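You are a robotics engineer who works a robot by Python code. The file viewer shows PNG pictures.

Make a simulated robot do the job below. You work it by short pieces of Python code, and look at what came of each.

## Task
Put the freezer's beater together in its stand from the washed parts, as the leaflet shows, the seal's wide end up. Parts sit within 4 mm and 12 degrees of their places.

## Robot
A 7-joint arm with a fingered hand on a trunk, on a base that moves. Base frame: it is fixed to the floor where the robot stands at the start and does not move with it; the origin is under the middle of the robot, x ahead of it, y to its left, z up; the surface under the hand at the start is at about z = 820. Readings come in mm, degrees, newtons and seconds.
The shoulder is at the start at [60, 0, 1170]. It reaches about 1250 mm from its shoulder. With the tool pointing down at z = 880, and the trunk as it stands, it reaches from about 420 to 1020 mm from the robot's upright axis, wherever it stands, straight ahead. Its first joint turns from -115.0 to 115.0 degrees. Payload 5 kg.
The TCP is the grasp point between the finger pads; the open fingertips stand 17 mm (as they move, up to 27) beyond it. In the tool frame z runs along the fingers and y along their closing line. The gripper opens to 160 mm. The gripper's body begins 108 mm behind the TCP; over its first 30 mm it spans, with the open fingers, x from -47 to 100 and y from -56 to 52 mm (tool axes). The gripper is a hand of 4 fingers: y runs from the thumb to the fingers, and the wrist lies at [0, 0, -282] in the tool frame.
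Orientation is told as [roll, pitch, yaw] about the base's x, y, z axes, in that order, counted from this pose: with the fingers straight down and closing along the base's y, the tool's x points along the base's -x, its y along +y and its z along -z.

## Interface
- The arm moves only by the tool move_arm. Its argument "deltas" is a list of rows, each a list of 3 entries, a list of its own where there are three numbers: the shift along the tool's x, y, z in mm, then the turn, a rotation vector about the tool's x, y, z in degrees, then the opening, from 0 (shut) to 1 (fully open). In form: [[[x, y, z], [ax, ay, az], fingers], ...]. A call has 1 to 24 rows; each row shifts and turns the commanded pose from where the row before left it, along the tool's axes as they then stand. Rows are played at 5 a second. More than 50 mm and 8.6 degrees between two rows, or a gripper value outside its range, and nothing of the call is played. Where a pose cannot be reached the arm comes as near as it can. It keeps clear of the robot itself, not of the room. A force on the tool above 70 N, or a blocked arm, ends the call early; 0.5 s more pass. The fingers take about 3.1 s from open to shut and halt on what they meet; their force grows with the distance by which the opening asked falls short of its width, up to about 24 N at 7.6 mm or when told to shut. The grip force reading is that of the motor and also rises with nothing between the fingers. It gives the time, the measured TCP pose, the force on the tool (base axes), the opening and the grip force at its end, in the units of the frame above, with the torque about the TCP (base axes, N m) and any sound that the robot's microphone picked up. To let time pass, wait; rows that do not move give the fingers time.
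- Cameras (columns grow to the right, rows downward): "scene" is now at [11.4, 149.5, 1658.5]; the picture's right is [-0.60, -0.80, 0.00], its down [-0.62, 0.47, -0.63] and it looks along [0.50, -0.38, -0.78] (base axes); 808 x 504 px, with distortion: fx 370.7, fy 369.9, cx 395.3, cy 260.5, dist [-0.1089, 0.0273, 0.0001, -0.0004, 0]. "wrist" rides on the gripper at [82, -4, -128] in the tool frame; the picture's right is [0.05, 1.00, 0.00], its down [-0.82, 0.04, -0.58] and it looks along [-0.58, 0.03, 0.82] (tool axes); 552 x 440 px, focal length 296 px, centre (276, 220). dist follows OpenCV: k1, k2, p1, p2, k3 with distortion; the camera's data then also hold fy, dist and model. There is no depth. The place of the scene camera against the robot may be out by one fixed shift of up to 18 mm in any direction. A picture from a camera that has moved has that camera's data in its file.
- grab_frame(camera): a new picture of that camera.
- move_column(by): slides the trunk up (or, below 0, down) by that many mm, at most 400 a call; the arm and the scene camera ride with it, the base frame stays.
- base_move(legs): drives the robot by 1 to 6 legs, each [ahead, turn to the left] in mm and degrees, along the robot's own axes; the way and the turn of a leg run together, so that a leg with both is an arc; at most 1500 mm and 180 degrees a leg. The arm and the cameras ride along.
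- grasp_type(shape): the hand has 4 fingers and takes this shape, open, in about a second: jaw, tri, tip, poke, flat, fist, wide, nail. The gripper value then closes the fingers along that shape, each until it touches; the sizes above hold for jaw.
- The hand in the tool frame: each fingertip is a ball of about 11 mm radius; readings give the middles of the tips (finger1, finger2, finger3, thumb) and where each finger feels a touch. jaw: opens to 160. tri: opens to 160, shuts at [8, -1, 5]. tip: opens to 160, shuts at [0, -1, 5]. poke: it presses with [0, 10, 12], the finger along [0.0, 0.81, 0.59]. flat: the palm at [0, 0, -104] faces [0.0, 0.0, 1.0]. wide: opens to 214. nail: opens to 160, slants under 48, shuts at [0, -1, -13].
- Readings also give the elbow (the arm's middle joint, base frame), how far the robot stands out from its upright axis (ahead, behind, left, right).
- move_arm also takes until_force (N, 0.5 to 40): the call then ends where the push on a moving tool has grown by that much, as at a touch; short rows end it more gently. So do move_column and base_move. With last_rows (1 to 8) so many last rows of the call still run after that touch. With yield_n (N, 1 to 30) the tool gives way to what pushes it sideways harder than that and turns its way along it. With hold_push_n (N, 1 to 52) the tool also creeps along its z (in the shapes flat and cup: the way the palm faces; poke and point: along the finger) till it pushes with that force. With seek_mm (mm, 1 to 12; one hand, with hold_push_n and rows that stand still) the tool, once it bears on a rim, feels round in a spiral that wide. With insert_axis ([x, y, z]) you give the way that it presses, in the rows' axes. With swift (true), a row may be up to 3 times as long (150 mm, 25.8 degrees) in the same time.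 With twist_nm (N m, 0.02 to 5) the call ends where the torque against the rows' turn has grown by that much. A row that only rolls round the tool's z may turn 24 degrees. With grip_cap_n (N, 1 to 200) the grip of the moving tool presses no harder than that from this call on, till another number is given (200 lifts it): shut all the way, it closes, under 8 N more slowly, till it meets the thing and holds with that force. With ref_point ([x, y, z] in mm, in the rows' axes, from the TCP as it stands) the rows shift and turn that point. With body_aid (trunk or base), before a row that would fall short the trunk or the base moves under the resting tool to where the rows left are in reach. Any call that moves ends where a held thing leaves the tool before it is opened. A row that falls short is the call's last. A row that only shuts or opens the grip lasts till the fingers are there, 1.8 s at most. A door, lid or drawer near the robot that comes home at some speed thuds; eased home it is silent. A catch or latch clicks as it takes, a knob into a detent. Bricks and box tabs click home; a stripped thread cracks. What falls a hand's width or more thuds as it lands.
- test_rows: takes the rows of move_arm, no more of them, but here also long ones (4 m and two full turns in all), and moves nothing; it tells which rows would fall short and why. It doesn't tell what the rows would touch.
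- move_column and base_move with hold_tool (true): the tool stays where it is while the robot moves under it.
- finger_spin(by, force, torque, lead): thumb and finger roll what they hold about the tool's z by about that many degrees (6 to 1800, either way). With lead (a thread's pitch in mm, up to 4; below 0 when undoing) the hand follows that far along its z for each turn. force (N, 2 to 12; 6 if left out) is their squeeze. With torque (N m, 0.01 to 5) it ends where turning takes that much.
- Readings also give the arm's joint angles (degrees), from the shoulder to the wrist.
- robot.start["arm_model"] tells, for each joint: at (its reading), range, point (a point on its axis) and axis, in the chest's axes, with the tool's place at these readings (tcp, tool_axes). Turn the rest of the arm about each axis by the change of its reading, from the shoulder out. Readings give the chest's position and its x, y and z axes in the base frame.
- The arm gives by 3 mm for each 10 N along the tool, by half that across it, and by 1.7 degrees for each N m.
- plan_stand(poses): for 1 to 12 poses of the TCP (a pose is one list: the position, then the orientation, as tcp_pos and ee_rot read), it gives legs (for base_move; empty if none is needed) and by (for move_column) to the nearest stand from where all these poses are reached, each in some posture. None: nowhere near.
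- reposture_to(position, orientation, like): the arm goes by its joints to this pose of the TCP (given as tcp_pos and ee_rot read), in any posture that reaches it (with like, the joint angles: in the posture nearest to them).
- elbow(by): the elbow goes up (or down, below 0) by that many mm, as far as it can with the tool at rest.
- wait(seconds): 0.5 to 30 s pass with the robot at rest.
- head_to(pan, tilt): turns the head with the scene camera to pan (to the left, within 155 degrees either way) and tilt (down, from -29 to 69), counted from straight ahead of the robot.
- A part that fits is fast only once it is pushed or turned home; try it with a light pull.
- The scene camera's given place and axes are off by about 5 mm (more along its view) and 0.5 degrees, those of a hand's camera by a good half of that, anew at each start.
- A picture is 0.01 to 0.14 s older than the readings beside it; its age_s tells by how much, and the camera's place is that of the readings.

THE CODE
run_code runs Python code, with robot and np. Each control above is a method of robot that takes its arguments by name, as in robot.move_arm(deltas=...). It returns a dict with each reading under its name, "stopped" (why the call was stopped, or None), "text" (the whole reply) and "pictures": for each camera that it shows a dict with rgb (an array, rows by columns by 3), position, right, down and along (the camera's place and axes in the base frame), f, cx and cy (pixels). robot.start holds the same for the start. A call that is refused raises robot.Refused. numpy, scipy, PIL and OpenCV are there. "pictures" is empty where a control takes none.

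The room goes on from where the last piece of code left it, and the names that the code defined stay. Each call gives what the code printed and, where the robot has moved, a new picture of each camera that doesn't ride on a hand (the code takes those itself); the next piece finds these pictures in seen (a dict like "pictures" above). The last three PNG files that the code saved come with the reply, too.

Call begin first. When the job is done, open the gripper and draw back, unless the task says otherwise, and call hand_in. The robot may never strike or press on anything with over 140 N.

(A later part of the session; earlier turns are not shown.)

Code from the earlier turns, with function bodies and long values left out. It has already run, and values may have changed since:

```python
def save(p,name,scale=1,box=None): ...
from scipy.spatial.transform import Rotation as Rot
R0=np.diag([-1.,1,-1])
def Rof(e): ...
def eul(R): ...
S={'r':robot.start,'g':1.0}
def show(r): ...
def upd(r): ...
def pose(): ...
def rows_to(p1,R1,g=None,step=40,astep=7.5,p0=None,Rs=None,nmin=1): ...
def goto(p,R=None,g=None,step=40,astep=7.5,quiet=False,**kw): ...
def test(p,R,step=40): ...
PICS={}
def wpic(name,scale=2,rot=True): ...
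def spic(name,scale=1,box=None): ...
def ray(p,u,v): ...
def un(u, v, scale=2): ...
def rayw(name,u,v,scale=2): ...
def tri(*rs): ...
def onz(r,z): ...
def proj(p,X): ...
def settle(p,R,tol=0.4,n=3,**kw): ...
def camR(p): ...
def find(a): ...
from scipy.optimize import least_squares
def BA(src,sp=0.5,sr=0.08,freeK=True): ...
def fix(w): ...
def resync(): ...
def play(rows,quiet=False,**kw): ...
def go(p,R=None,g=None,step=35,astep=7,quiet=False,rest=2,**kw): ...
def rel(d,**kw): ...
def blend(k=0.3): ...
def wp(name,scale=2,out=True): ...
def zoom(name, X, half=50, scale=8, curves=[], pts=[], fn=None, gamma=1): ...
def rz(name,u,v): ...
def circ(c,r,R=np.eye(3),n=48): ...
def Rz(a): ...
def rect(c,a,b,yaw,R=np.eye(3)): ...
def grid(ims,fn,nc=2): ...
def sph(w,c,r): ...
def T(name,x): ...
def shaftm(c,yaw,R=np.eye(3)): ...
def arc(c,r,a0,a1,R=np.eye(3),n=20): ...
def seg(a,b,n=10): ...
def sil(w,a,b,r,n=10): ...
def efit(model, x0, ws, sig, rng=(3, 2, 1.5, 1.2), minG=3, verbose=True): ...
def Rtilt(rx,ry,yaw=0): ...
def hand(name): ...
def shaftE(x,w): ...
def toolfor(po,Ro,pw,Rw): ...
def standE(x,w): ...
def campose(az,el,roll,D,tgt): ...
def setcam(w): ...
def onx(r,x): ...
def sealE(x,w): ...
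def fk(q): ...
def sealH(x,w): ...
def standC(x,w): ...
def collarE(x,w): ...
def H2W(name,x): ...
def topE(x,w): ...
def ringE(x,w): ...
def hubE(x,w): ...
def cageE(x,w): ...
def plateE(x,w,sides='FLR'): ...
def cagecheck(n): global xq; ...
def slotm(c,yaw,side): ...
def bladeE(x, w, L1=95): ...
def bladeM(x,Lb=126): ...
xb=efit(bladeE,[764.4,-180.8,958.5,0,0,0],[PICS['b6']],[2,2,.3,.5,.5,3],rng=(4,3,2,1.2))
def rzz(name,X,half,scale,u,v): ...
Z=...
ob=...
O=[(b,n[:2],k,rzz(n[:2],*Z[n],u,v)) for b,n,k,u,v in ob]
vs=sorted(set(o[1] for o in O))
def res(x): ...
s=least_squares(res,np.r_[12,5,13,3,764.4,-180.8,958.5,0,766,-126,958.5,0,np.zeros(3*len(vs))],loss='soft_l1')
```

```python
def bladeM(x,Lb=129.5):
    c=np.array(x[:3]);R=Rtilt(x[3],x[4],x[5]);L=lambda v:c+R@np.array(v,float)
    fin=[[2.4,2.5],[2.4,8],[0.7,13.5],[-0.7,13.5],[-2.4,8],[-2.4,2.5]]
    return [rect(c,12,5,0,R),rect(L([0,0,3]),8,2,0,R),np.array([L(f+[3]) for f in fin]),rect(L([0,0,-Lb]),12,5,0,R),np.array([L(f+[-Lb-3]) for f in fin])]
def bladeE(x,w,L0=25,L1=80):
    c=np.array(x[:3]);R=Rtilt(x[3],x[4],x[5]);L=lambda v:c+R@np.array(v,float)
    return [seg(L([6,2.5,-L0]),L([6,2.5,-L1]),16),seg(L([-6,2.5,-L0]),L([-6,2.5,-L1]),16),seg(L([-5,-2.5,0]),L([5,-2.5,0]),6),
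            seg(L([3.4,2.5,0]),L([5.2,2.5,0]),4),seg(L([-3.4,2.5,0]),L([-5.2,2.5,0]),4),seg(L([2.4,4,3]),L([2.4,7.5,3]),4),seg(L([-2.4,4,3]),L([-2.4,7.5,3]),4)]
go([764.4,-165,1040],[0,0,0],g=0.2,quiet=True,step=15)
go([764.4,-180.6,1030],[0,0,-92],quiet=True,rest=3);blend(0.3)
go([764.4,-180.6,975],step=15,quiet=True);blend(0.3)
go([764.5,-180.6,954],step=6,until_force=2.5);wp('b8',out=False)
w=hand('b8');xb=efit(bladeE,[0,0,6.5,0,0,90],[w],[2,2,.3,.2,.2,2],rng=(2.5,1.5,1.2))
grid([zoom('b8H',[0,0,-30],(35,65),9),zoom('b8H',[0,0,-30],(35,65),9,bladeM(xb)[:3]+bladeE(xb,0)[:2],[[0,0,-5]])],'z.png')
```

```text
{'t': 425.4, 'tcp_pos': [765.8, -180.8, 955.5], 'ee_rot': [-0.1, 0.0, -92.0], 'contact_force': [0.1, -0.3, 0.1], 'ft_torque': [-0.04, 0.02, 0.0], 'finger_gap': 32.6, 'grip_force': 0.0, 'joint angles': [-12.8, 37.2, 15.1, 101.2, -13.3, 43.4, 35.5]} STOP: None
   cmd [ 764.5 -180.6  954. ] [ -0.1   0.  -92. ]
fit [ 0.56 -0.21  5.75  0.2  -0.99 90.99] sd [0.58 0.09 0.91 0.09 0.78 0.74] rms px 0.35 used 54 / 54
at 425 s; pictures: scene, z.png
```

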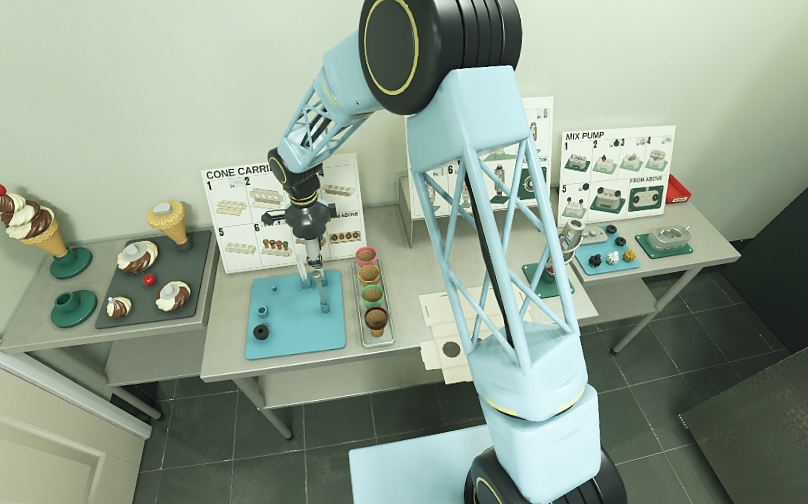

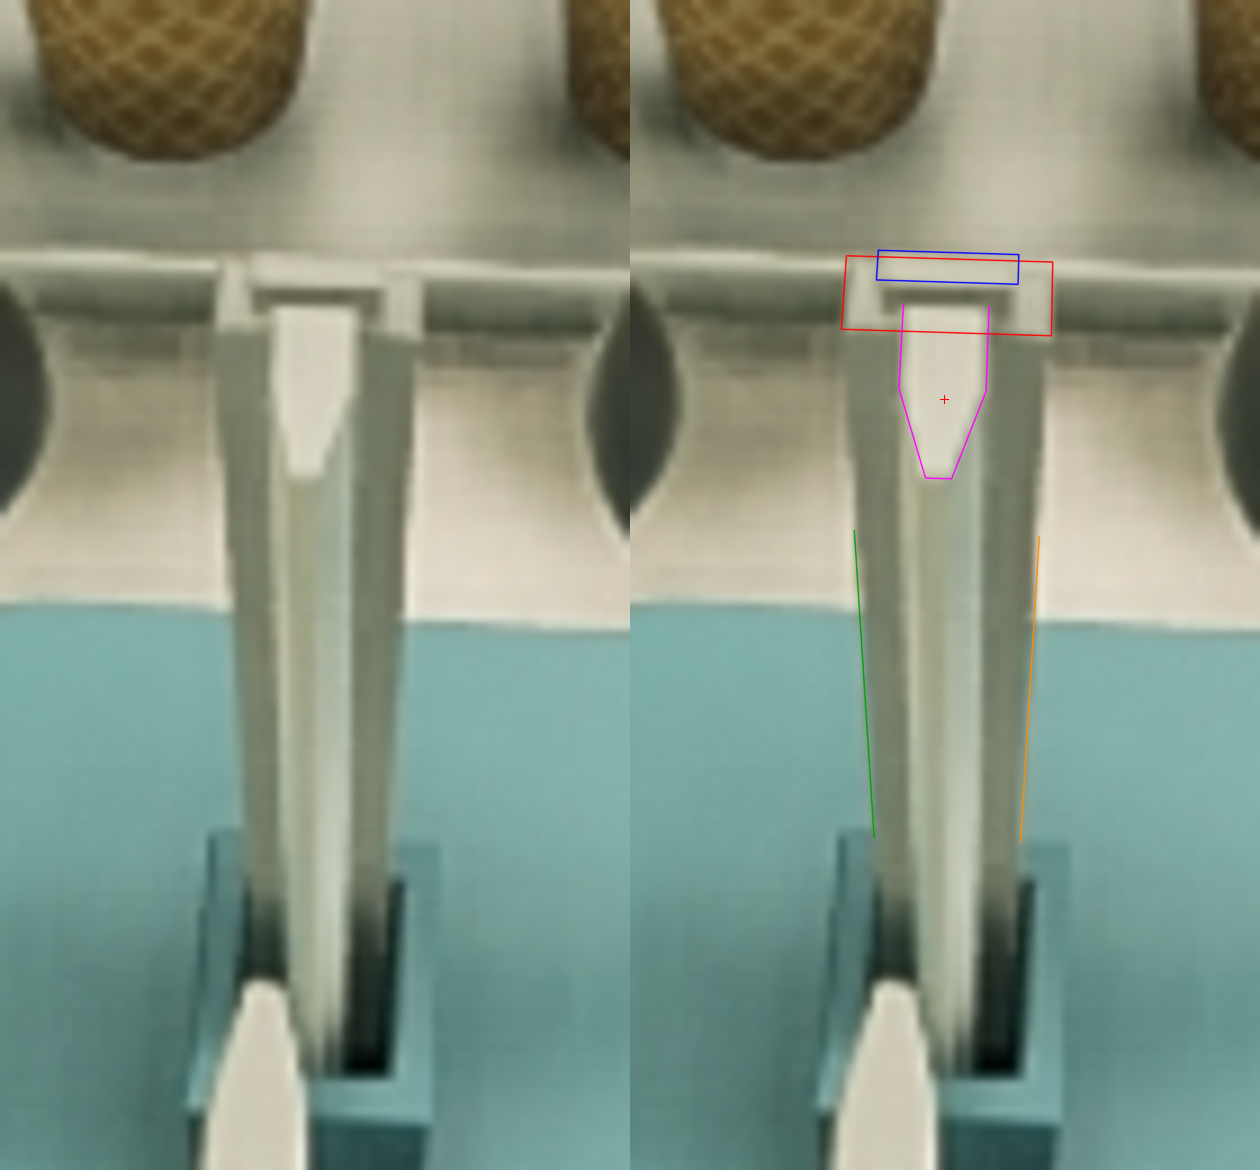

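```python
go(S['cmd'][0],[0,0,-91.3],quiet=True)
r=play([[[0,0,0],[0,0,0],0.11]]*2+[[[0,0,0],[0,0,0],0]]*3,grip_cap_n=18); print(r['fingertips'],r.get('touch'))
wp('b9',out=False)
r=rel([0,0,45],step=4,until_force=5,rest=3); print(r.get('touch'));wp('b10',out=False)
ims=[]
for n in('b9','b10'):
    w=hand(n);ims.append(zoom(n+'H',[0,0,-35],(35,70),9,bladeM(xb)))
grid(ims,'z.png')
```

```text
{'t': 428.8, 'tcp_pos': [764.7, -179.9, 953.2], 'ee_rot': [0.0, -0.1, -91.3], 'contact_force': [0.7, 0.4, -0.4], 'ft_torque': [0.0, -0.04, -0.04], 'finger_gap': 9.0, 'grip_force': 17.8, 'joint angles': [-12.6, 37.2, 15.3, 101.4, -13.5, 43.3, 34.9]} STOP: None
   cmd [ 764.5 -180.6  954. ] [  0.    0.  -91.3]
[[29.6, 104.2, 0.9], [-0.1, 12.0, 6.2], [-29.6, 102.5, 0.8], [-0.3, -17.3, 3.9]] [None, [0.2, 4.9, 6.2], None, [-0.6, -6.9, 4.4]]
{'t': 432.0, 'tcp_pos': [764.5, -182.3, 999.1], 'ee_rot': [-0.1, -0.1, -91.3], 'contact_force': [-0.1, -1.0, -0.2], 'ft_torque': [0.01, 0.0, -0.01], 'finger_gap': 9.0, 'grip_force': 17.6, 'joint angles': [-11.9, 33.8, 16.1, 100.4, -12.1, 47.5, 33.7]} STOP: None
   cmd [ 764.5 -180.6  999. ] [  0.    0.  -91.3]
[None, [0.3, 4.6, 5.2], None, [-0.4, -6.4, 4.2]]
at 432 s; pictures: scene, z.png
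```

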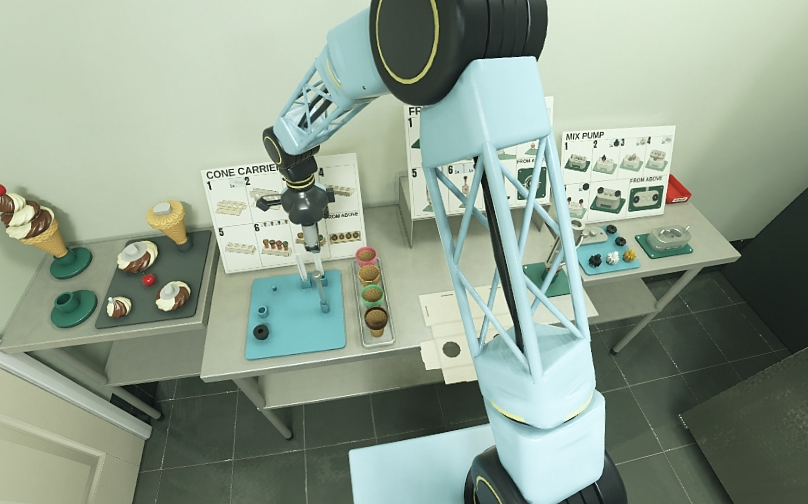

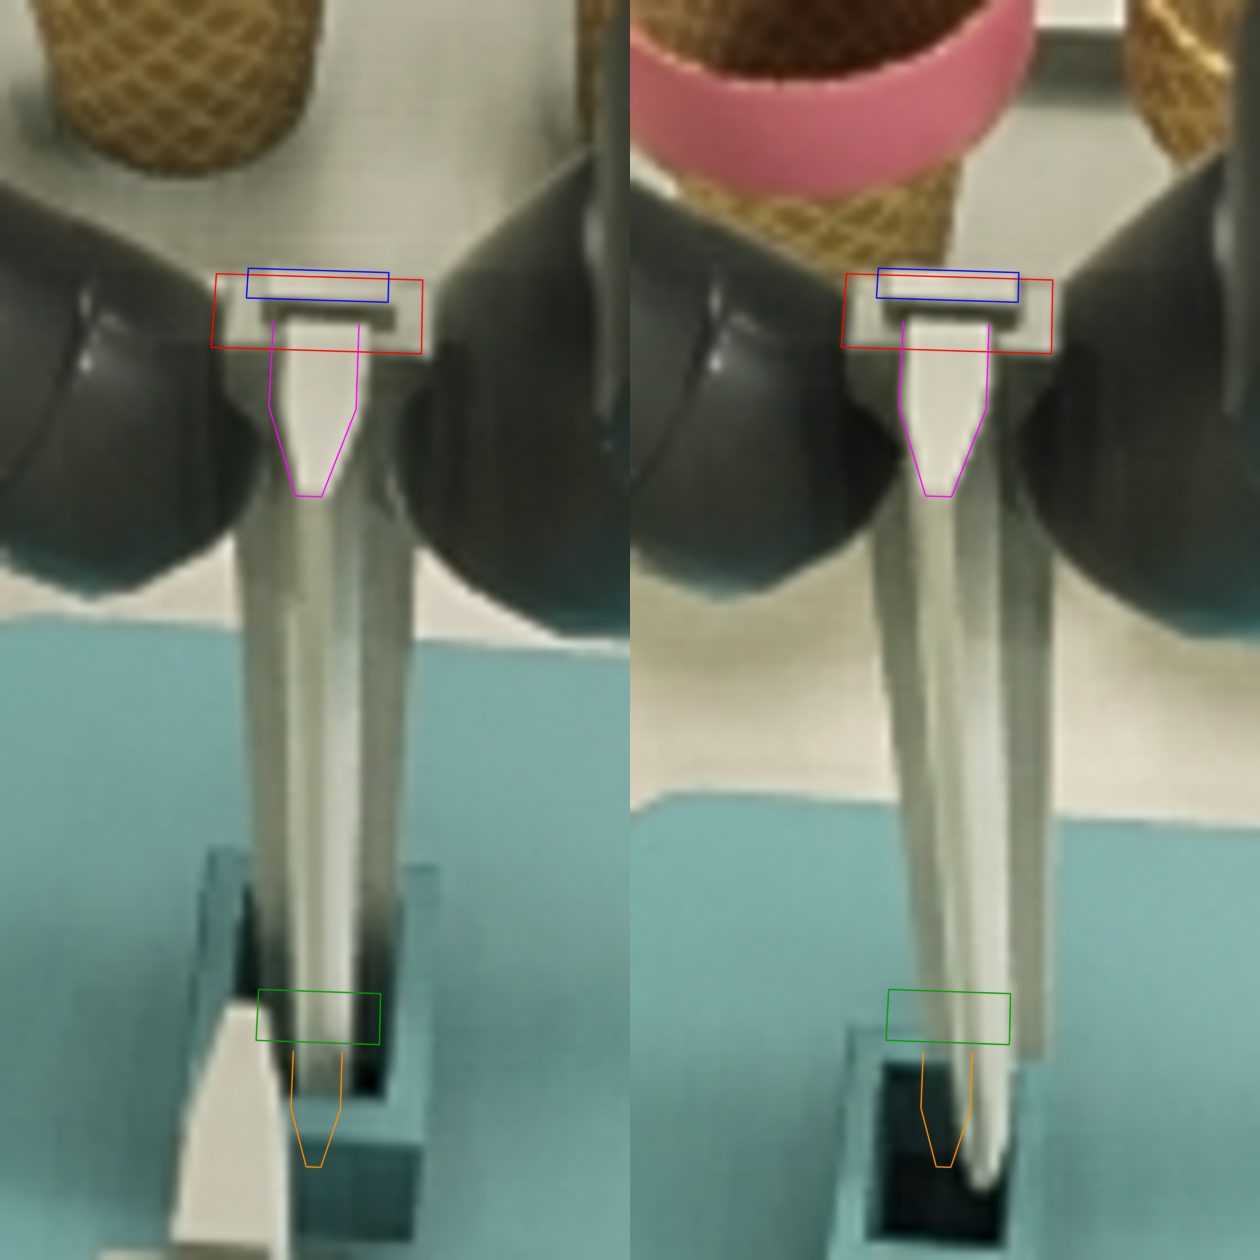

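```python
go([760,-182,1140],step=25,quiet=True)
go([665,-700,1205],[0,0,-92],step=30,quiet=True);blend()
r=go([659.2,-784,1190],step=15,rest=3);blend(0.4);print(r.get('touch'))
wp('b11');w=hand('b11')
def bladeF(x,w):
    c=np.array(x[:3]);R=Rtilt(x[3],x[4],x[5]);Lb=x[6];L=lambda v:c+R@np.array(v,float)
    return [seg(L([6,2.5,-35]),L([6,2.5,-Lb+4]),24),seg(L([-6,2.5,-35]),L([-6,2.5,-Lb+4]),24),seg(L([-5,-2.5,0]),L([5,-2.5,0]),6),
            seg(L([3.4,2.5,0]),L([5.2,2.5,0]),4),seg(L([-3.4,2.5,0]),L([-5.2,2.5,0]),4),seg(L([2.4,4,3]),L([2.4,7.5,3]),4),seg(L([-2.4,4,3]),L([-2.4,7.5,3]),4),
            seg(L([3.6,2.5,-Lb]),L([5.2,2.5,-Lb]),4),seg(L([-3.6,2.5,-Lb]),L([-5.2,2.5,-Lb]),4),seg(L([-.4,13.5,-Lb-3]),L([.4,13.5,-Lb-3]),3),seg(L([-.4,13.5,3]),L([.4,13.5,3]),3),
            seg(L([2.2,8.6,-Lb-3]),L([1,12.5,-Lb-3]),4),seg(L([-2.2,8.6,-Lb-3]),L([-1,12.5,-Lb-3]),4)]
xb=np.array([0.3,-0.4,6.3,-1.6,0,90,129.5])
xb=efit(bladeF,xb,[hand('b10'),w],[2,2,.05,2,2,2,.01],rng=(2.5,1.5,1.2))
grid([zoom('b11H',[0,0,-45],(35,70),9),zoom('b11H',[0,0,-45],(35,70),9,bladeF(xb,0))],'z.png')
```

```text
{'t': 439.7, 'tcp_pos': [659.6, -784.3, 1190.0], 'ee_rot': [0.1, 0.1, -92.0], 'contact_force': [0.0, 0.0, 0.2], 'ft_torque': [0.02, 0.03, -0.01], 'finger_gap': 9.1, 'grip_force': 18.5, 'joint angles': [34.6, 16.9, 2.5, 99.3, -0.7, 63.8, -31.0]} STOP: None
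   cmd [ 659.2 -784.  1190. ] [  0.   -0.1 -92.1]
[None, [-0.2, 5.3, 5.0], None, [0.0, -6.6, 4.2]]
fit [  0.37  -0.51   6.3   -1.52  -0.21  89.82 129.5 ] sd [0.06 0.06 0.05 0.04 0.04 0.46 0.01] rms px 0.43 used 173 / 184
at 440 s; pictures: scene, b11.png, z.png
```

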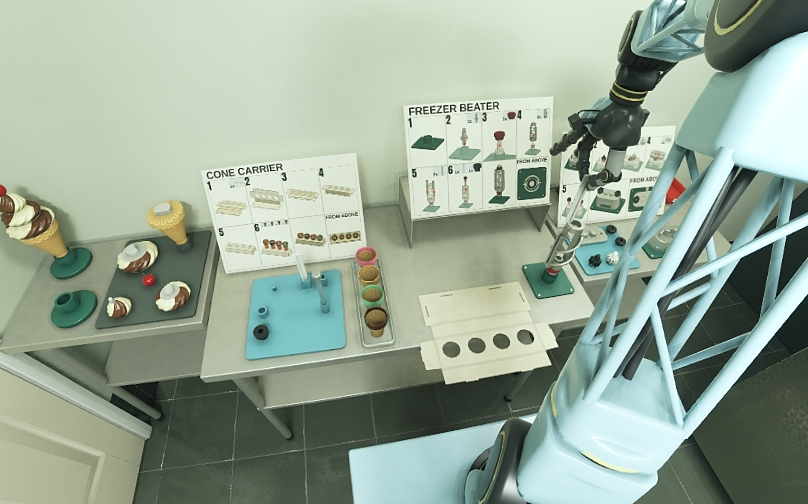

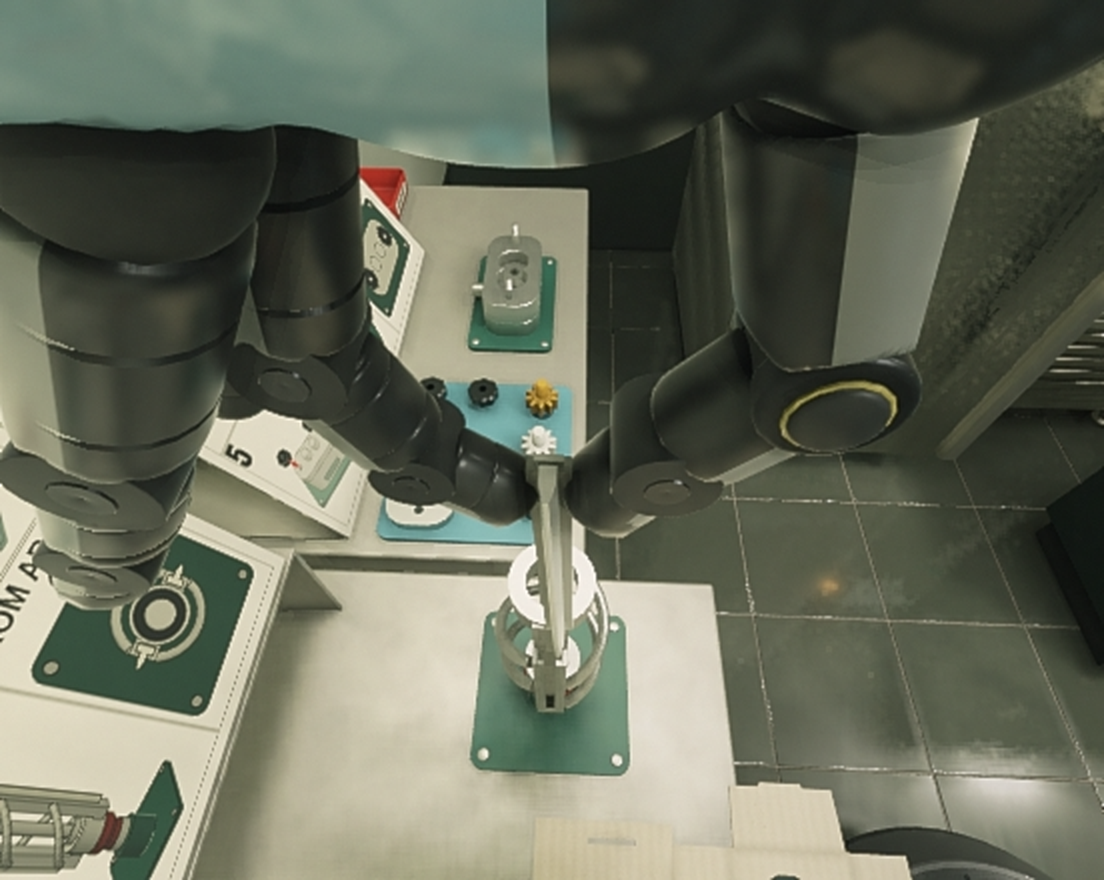

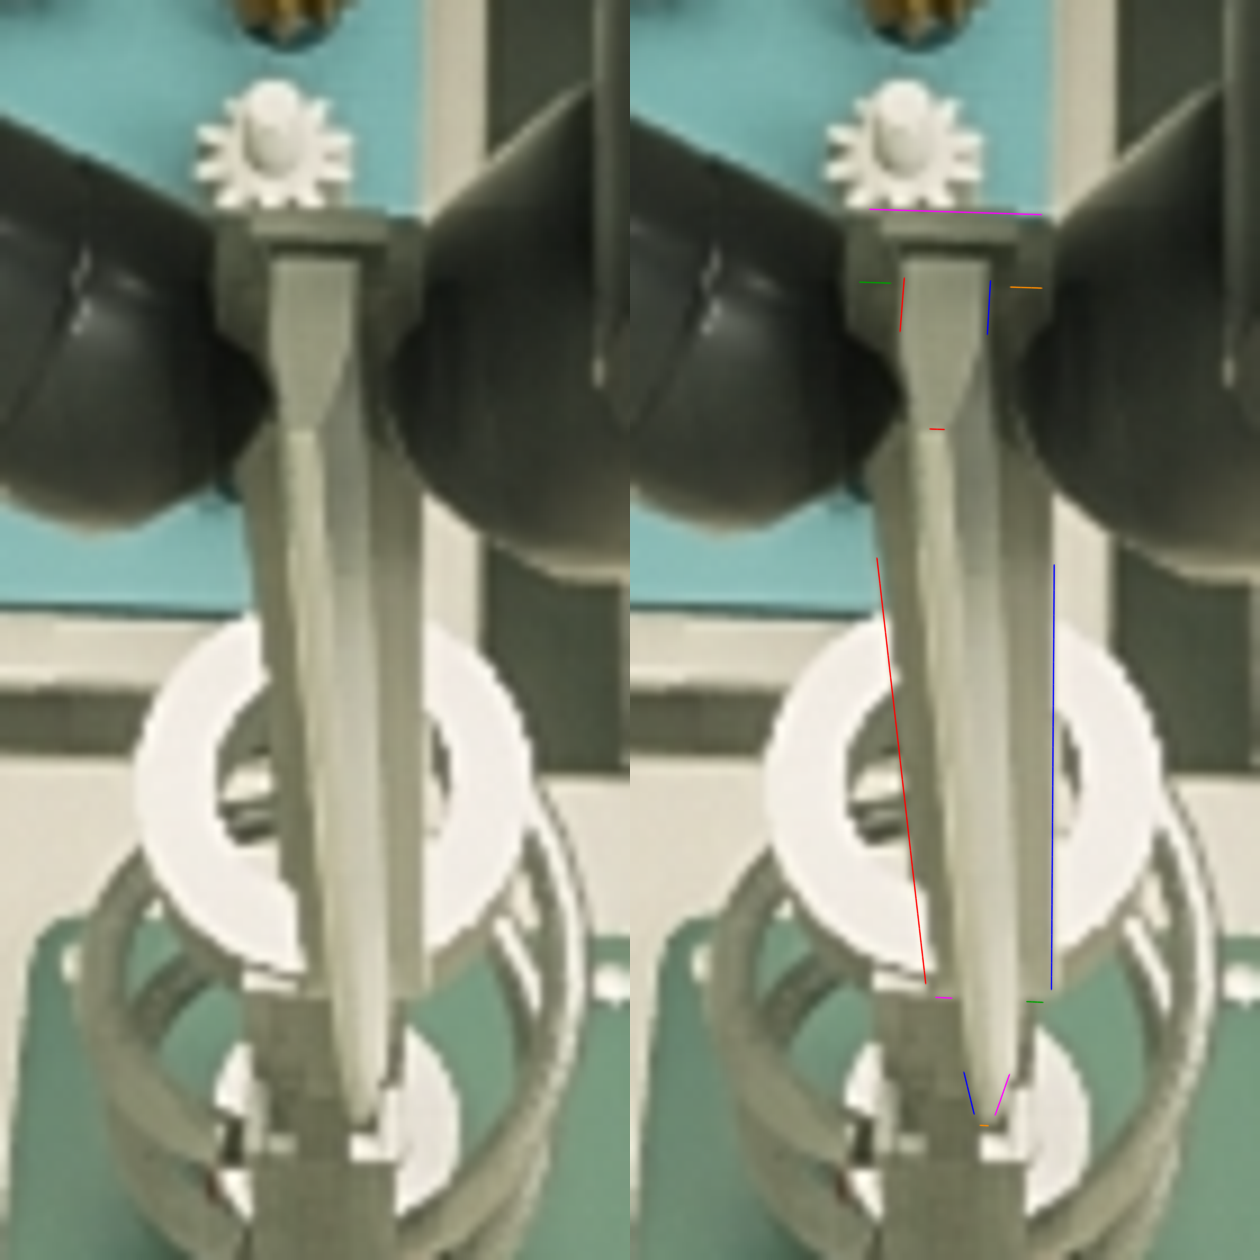

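```python
xb=efit(bladeF,xb,[w],[2,2,.05,2,2,1,.01],rng=(1.5,1.2))
def slotc(xw,side,z=-35,v=25.3):
    return np.array(xw[:3])+Rtilt(*xw[3:6])@np.array([0,v*side,z])
xw=np.array([658.3,-812.0,1047.0,0,0,-2.0])
Ro=Rtilt(*xb[3:6]);bot=xb[:3]-Ro[:,2]*132.5
p,R=toolfor(bot,Ro,slotc(xw,1,8,27.5),Rz(-2));go(p,R,step=5,astep=1,quiet=True);blend(0.3)
p,R=toolfor(bot,Ro,slotc(xw,1,-27,27.0),Rz(-2));r=go(p,R,step=4,until_force=2)
wp('b12',out=False)
def cageS(x,w):
    c=np.array(x[:3]);R=Rtilt(x[3],x[4],x[5]);L=lambda v:c+R@np.array(v,float)
    return [arc(c,21.3,-50,50,R),arc(c,21.3,130,230,R),arc(c,13.09,-40,40,R,12),arc(c,13.09,140,220,R,12),
      seg(L([8.8,30.5,-38]),L([8.8,30.5,-140]),20),seg(L([-8.8,30.5,-38]),L([-8.8,30.5,-140]),20),
      seg(L([8.3,30.5,-35]),L([4,30.5,-35]),5),seg(L([-8.3,30.5,-35]),L([-4,30.5,-35]),5)]
def bladecheck(n,side=1,cm=None,bm=None,fn='z.png'):
    global xb,xw
    wh=hand(n);xb=efit(bm or bladeF,xb,[wh],[1,1,.05,1,1,.5,.01],rng=(1.5,1.2),verbose=False)
    xw=efit(cm or cageS,xw,[PICS[n]],[2,2,.4,.3,.3,.5],rng=(2.5,1.5,1.2),verbose=False)
    Ro=Rtilt(*xb[3:6]);b=H2W(n,xb[:3]-Ro[:,2]*(xb[6]+3));Rw=PICS[n]['T'][1]@R0.T@Ro
    d=Rtilt(*xw[3:6]).T@(b-slotc(xw,side))
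    print('blade in hand',xb.round(2),'\ncage',xw.round(2),'\nend - slot (u,y,z)',d.round(2),'blade rot',Rot.from_matrix(Rw).as_euler('xyz',degrees=True).round(2))
    top=H2W(n,xb[:3]);e=Rot.from_matrix(Rw).as_euler('ZYX',degrees=True)
    bm_=[np.array([H2W(n,q) for q in c]) for c in bladeM(xb,xb[6])[3:]]
    grid([zoom(n,slotc(xw,side,-25),(25,35),14,gamma=0.8),zoom(n,slotc(xw,side,-25),(25,35),14,[slotm(xw[:3],xw[5],side)]+bm_+[circ(xw[:3],21.3)],gamma=0.8)],fn)
    return d
d=bladecheck('b12')
```

```text
fit [  0.4   -0.28   6.3   -1.82  -0.18  90.26 129.5 ] sd [0.11 0.08 0.05 0.06 0.07 0.63 0.01] rms px 0.41 used 87 / 92
{'t': 443.1, 'tcp_pos': [659.8, -785.0, 1147.1], 'ee_rot': [1.6, 0.3, -92.1], 'contact_force': [0.9, -0.2, -0.1], 'ft_torque': [-0.01, -0.04, -0.01], 'finger_gap': 9.1, 'grip_force': 18.2, 'joint angles': [35.1, 18.3, 2.5, 103.0, 0.4, 57.4, -32.0]} STOP: None
   cmd [ 659.7 -784.6 1146.2] [  1.8   0.2 -92.3]
blade in hand [  0.39  -0.38   6.3   -1.95  -0.48  89.92 129.5 ] 
cage [ 6.57830e+02 -8.13240e+02  1.04757e+03 -6.00000e-02  6.00000e-02
 -1.71000e+00] 
end - slot (u,y,z) [-0.69  1.67  7.98] blade rot [-0.16  0.37 -2.16]
at 443 s; pictures: scene, z.png
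```

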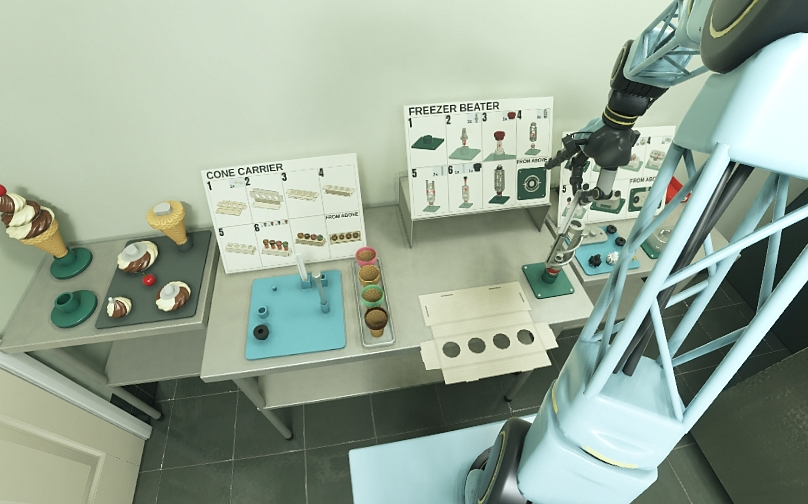

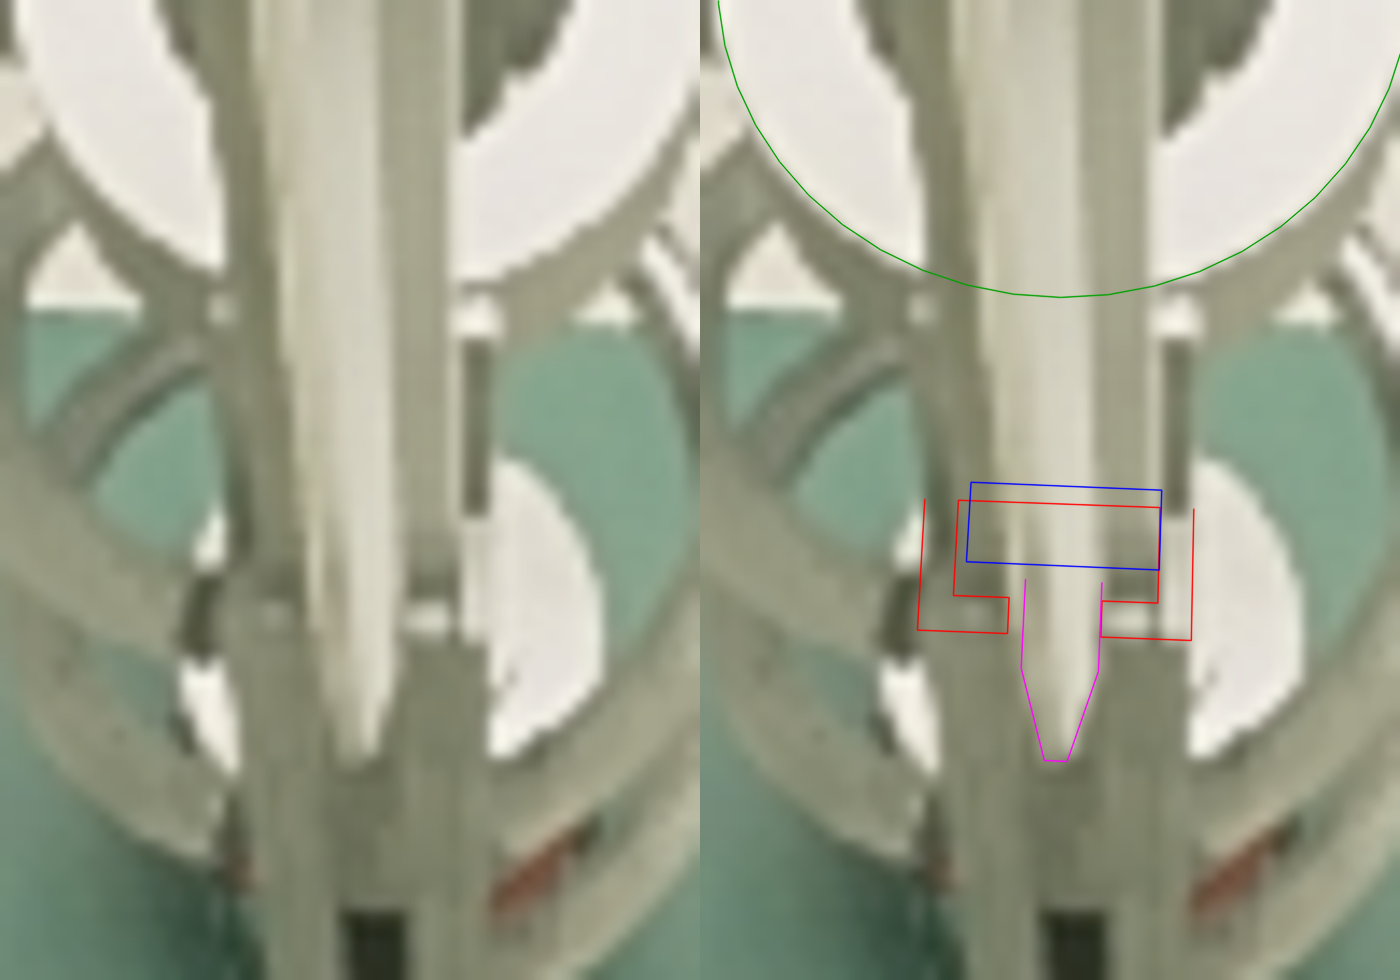

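```python
rel(Rz(-2)@np.array([0.65,-2.3,0]),quiet=True)
r=rel([0,0,-6],step=2,rest=3);print(r['mean force'])
wp('b13',out=False);d=bladecheck('b13')
```

```text
{'t': 445.0, 'tcp_pos': [660.6, -787.0, 1140.6], 'ee_rot': [1.6, 0.3, -92.1], 'contact_force': [0.4, -0.2, 0.2], 'ft_torque': [-0.02, 0.02, 0.01], 'finger_gap': 9.1, 'grip_force': 17.8, 'joint angles': [35.2, 18.8, 2.5, 103.3, 0.4, 56.8, -32.2]} STOP: None
   cmd [ 660.3 -786.9 1140.2] [  1.8   0.2 -92.3]
[0.2, -0.03, -0.62]
blade in hand [  0.46  -0.42   6.31  -1.98  -0.37  89.48 129.5 ] 
cage [ 6.58550e+02 -8.12070e+02  1.04798e+03  6.00000e-02 -2.00000e-02
 -1.22000e+00] 
end - slot (u,y,z) [-0.69 -0.77  1.26] blade rot [-0.05  0.38 -2.6 ]
at 445 s; pictures: scene, z.png
```

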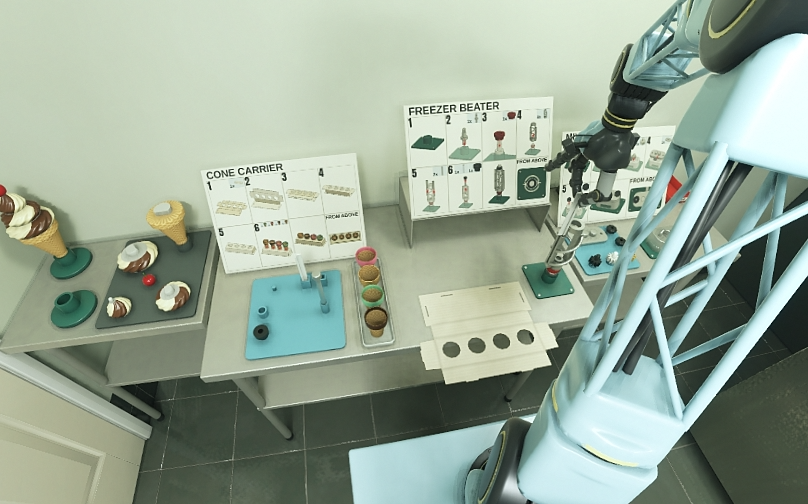

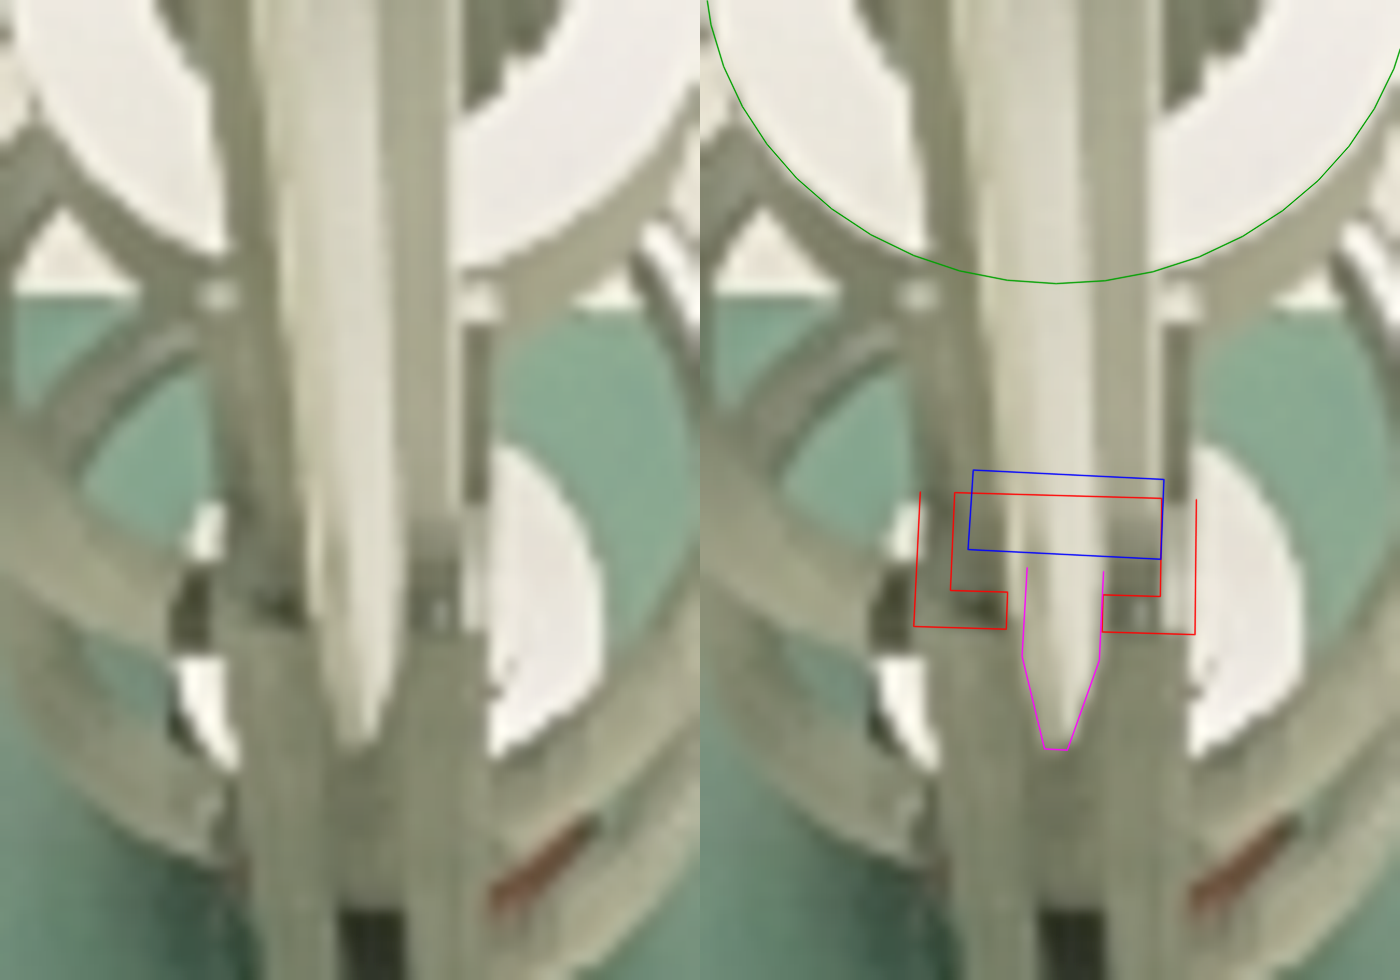

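```python
rel(Rz(-2)@np.array([0.4,0.1,0]),quiet=True)
def creep(n,dz=1.0,lim=1.2):
    f0=np.mean([upd(robot.wait(seconds=0.6))['mean force'] for _ in range(2)],0)
    for i in range(n):
        r=rel([0,0,-dz],rest=4,quiet=True);f=np.array(r['mean force'])-f0
        print(S['cmd'][0][2].round(1),r['tcp_pos'][2],f.round(2))
        if f[2]>lim or np.linalg.norm(f[:2])>1.5: return False
    return True
ok=creep(8)
wp('b14',out=False);xb0=xb.copy();d=bladecheck('b14')
```

```text
1139.2 1139.6 [-0.04 -0.01  0.07]
1138.2 1138.2 [ 0.18 -0.15  0.23]
1137.2 1137.3 [ 0.02 -0.02 -0.04]
1136.2 1136.2 [ 0.21 -0.38  0.12]
1135.2 1135.2 [-0.12  0.05  0.09]
1134.2 1135.3 [-0.15 -0.37 -0.22]
1133.2 1132.5 [ 0.14 -0.04  0.06]
1132.2 1130.7 [ 0.13 -0.12 -0.06]
blade in hand [  0.51  -0.39   6.31  -2.01  -0.14  89.51 129.5 ] 
cage [ 6.58260e+02 -8.11770e+02  1.04804e+03 -2.20000e-01 -3.00000e-02
 -1.94000e+00] 
end - slot (u,y,z) [ 0.09 -0.96 -8.22] blade rot [ 0.16  0.38 -2.62]
at 456 s; pictures: scene, z.png
```

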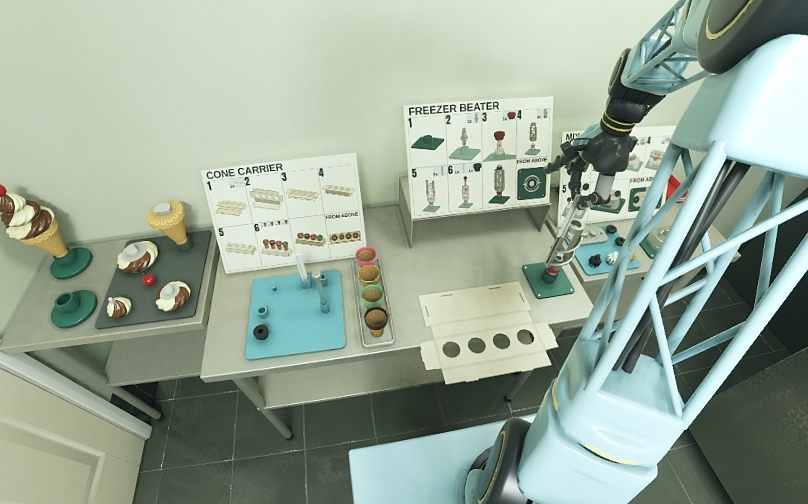

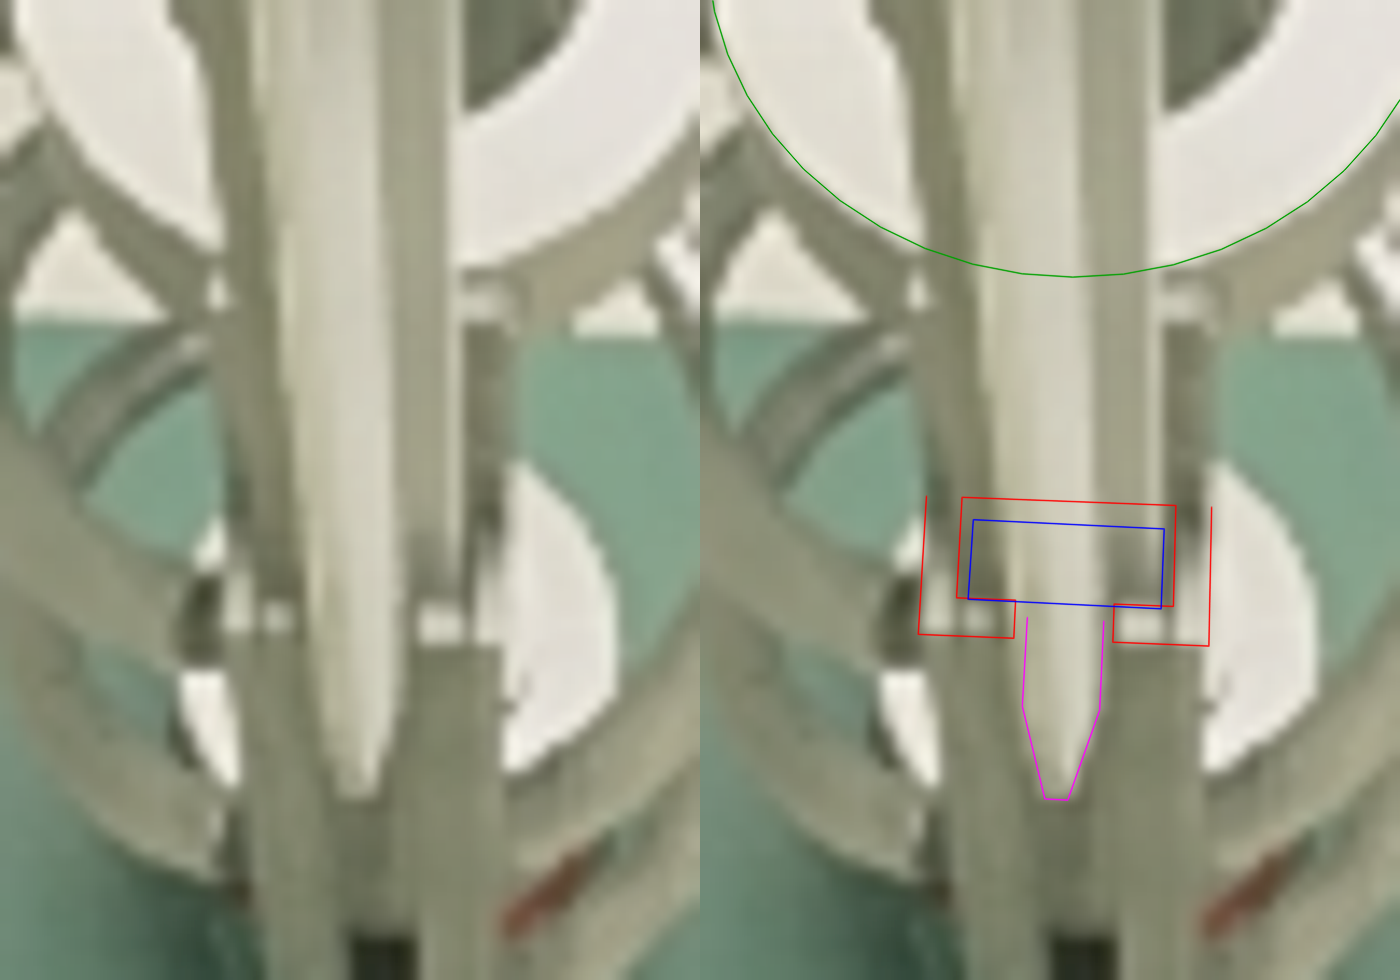

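```python
r=rel([-0.2,0.4,-25],step=2,until_force=2,rest=3);print(r.get('mean force'))
if not r['stopped']:
    r=rel([-0.2,0.0,-37],step=2,until_force=2,rest=3);print(r.get('mean force'),r.get('touch'))
wp('b15')
```

```text
{'t': 459.2, 'tcp_pos': [659.9, -785.5, 1108.4], 'ee_rot': [1.6, 0.3, -92.1], 'contact_force': [-0.3, 0.1, 0.1], 'ft_torque': [0.0, -0.01, -0.04], 'finger_gap': 9.1, 'grip_force': 17.7, 'joint angles': [35.0, 20.5, 2.4, 105.2, 0.4, 53.1, -32.1]} STOP: None
   cmd [ 660.5 -786.5 1107.2] [  1.8   0.2 -92.3]
[-0.05, 0.1, -0.23]
{'t': 463.7, 'tcp_pos': [659.9, -787.9, 1071.5], 'ee_rot': [1.6, 0.3, -92.1], 'contact_force': [0.1, -0.7, -0.2], 'ft_torque': [-0.01, 0.02, -0.01], 'finger_gap': 9.1, 'grip_force': 18.0, 'joint angles': [35.0, 22.7, 2.2, 106.9, 0.4, 49.1, -32.3]} STOP: None
   cmd [ 660.3 -786.5 1070.2] [  1.8   0.2 -92.3]
[0.41, 0.32, -0.2] [None, [0.3, 5.0, 5.5], None, [-0.1, -7.0, 4.1]]
at 464 s; pictures: scene, b15.png
```

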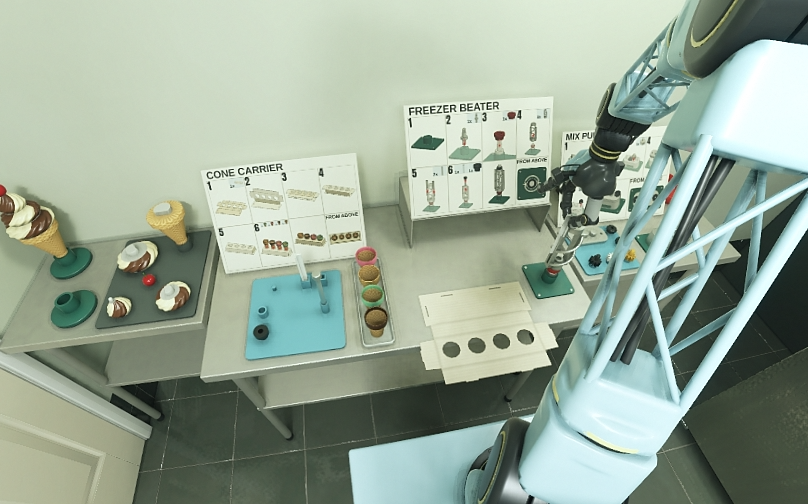

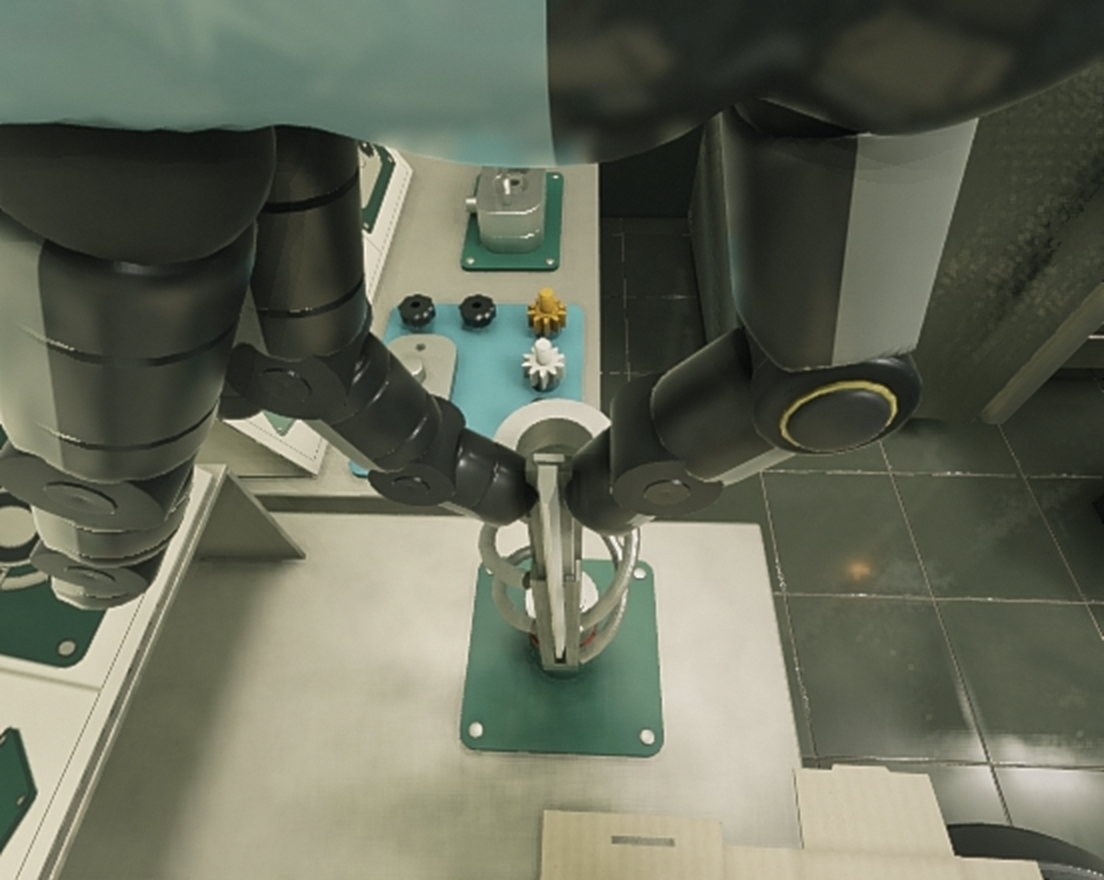

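```python
r=play([[[0,0,0],[0,0,0],g] for g in (0.07,0.1,0.2,0.2,0.2)]);print({k:r[k] for k in r if 'sound' in k or 'heard' in k}, r['text'][-150:])
upd(robot.wait(seconds=1));rel([0,0,15],quiet=True);wp('b16',out=False)
xw=efit(cageS,xw,[PICS['b16']],[2,2,.4,.5,.5,.5],rng=(2.5,1.5,1.2))
top=slotc(xw,1,-7.5)
grid([zoom('b16',slotc(xw,1,-50),(45,75),7),zoom('b16',slotc(xw,1,-50),(45,75),7,bladeM(np.r_[top,0,0,-2])+cageS(xw,0))],'z.png')
```

```text
{'t': 465.8, 'tcp_pos': [659.9, -787.9, 1071.7], 'ee_rot': [1.6, 0.3, -92.1], 'contact_force': [-0.5, 0.4, 0.5], 'ft_torque': [-0.01, 0.03, 0.01], 'finger_gap': 31.7, 'grip_force': 0.1, 'joint angles': [35.0, 22.7, 2.2, 106.9, 0.4, 49.2, -32.3]} STOP: None
   cmd [ 660.3 -786.5 1070.2] [  1.8   0.2 -92.3]
{} ition: [85.0, -439.2, 1170.4]
chest axes: [[0.9998, -0.0213, -0.0001], [0.0213, 0.9998, 0.0001], [0.0001, -0.0001, 1.0]]
head pan, tilt: [-10.0, 50.1]
fit [ 6.5787e+02 -8.1138e+02  1.0481e+03 -2.0000e-02  1.7000e-01 -1.5500e+00] sd [0.05 0.15 0.24 0.21 0.1  0.3 ] rms px 0.26 used 100 / 114
at 468 s; pictures: scene, z.png
```

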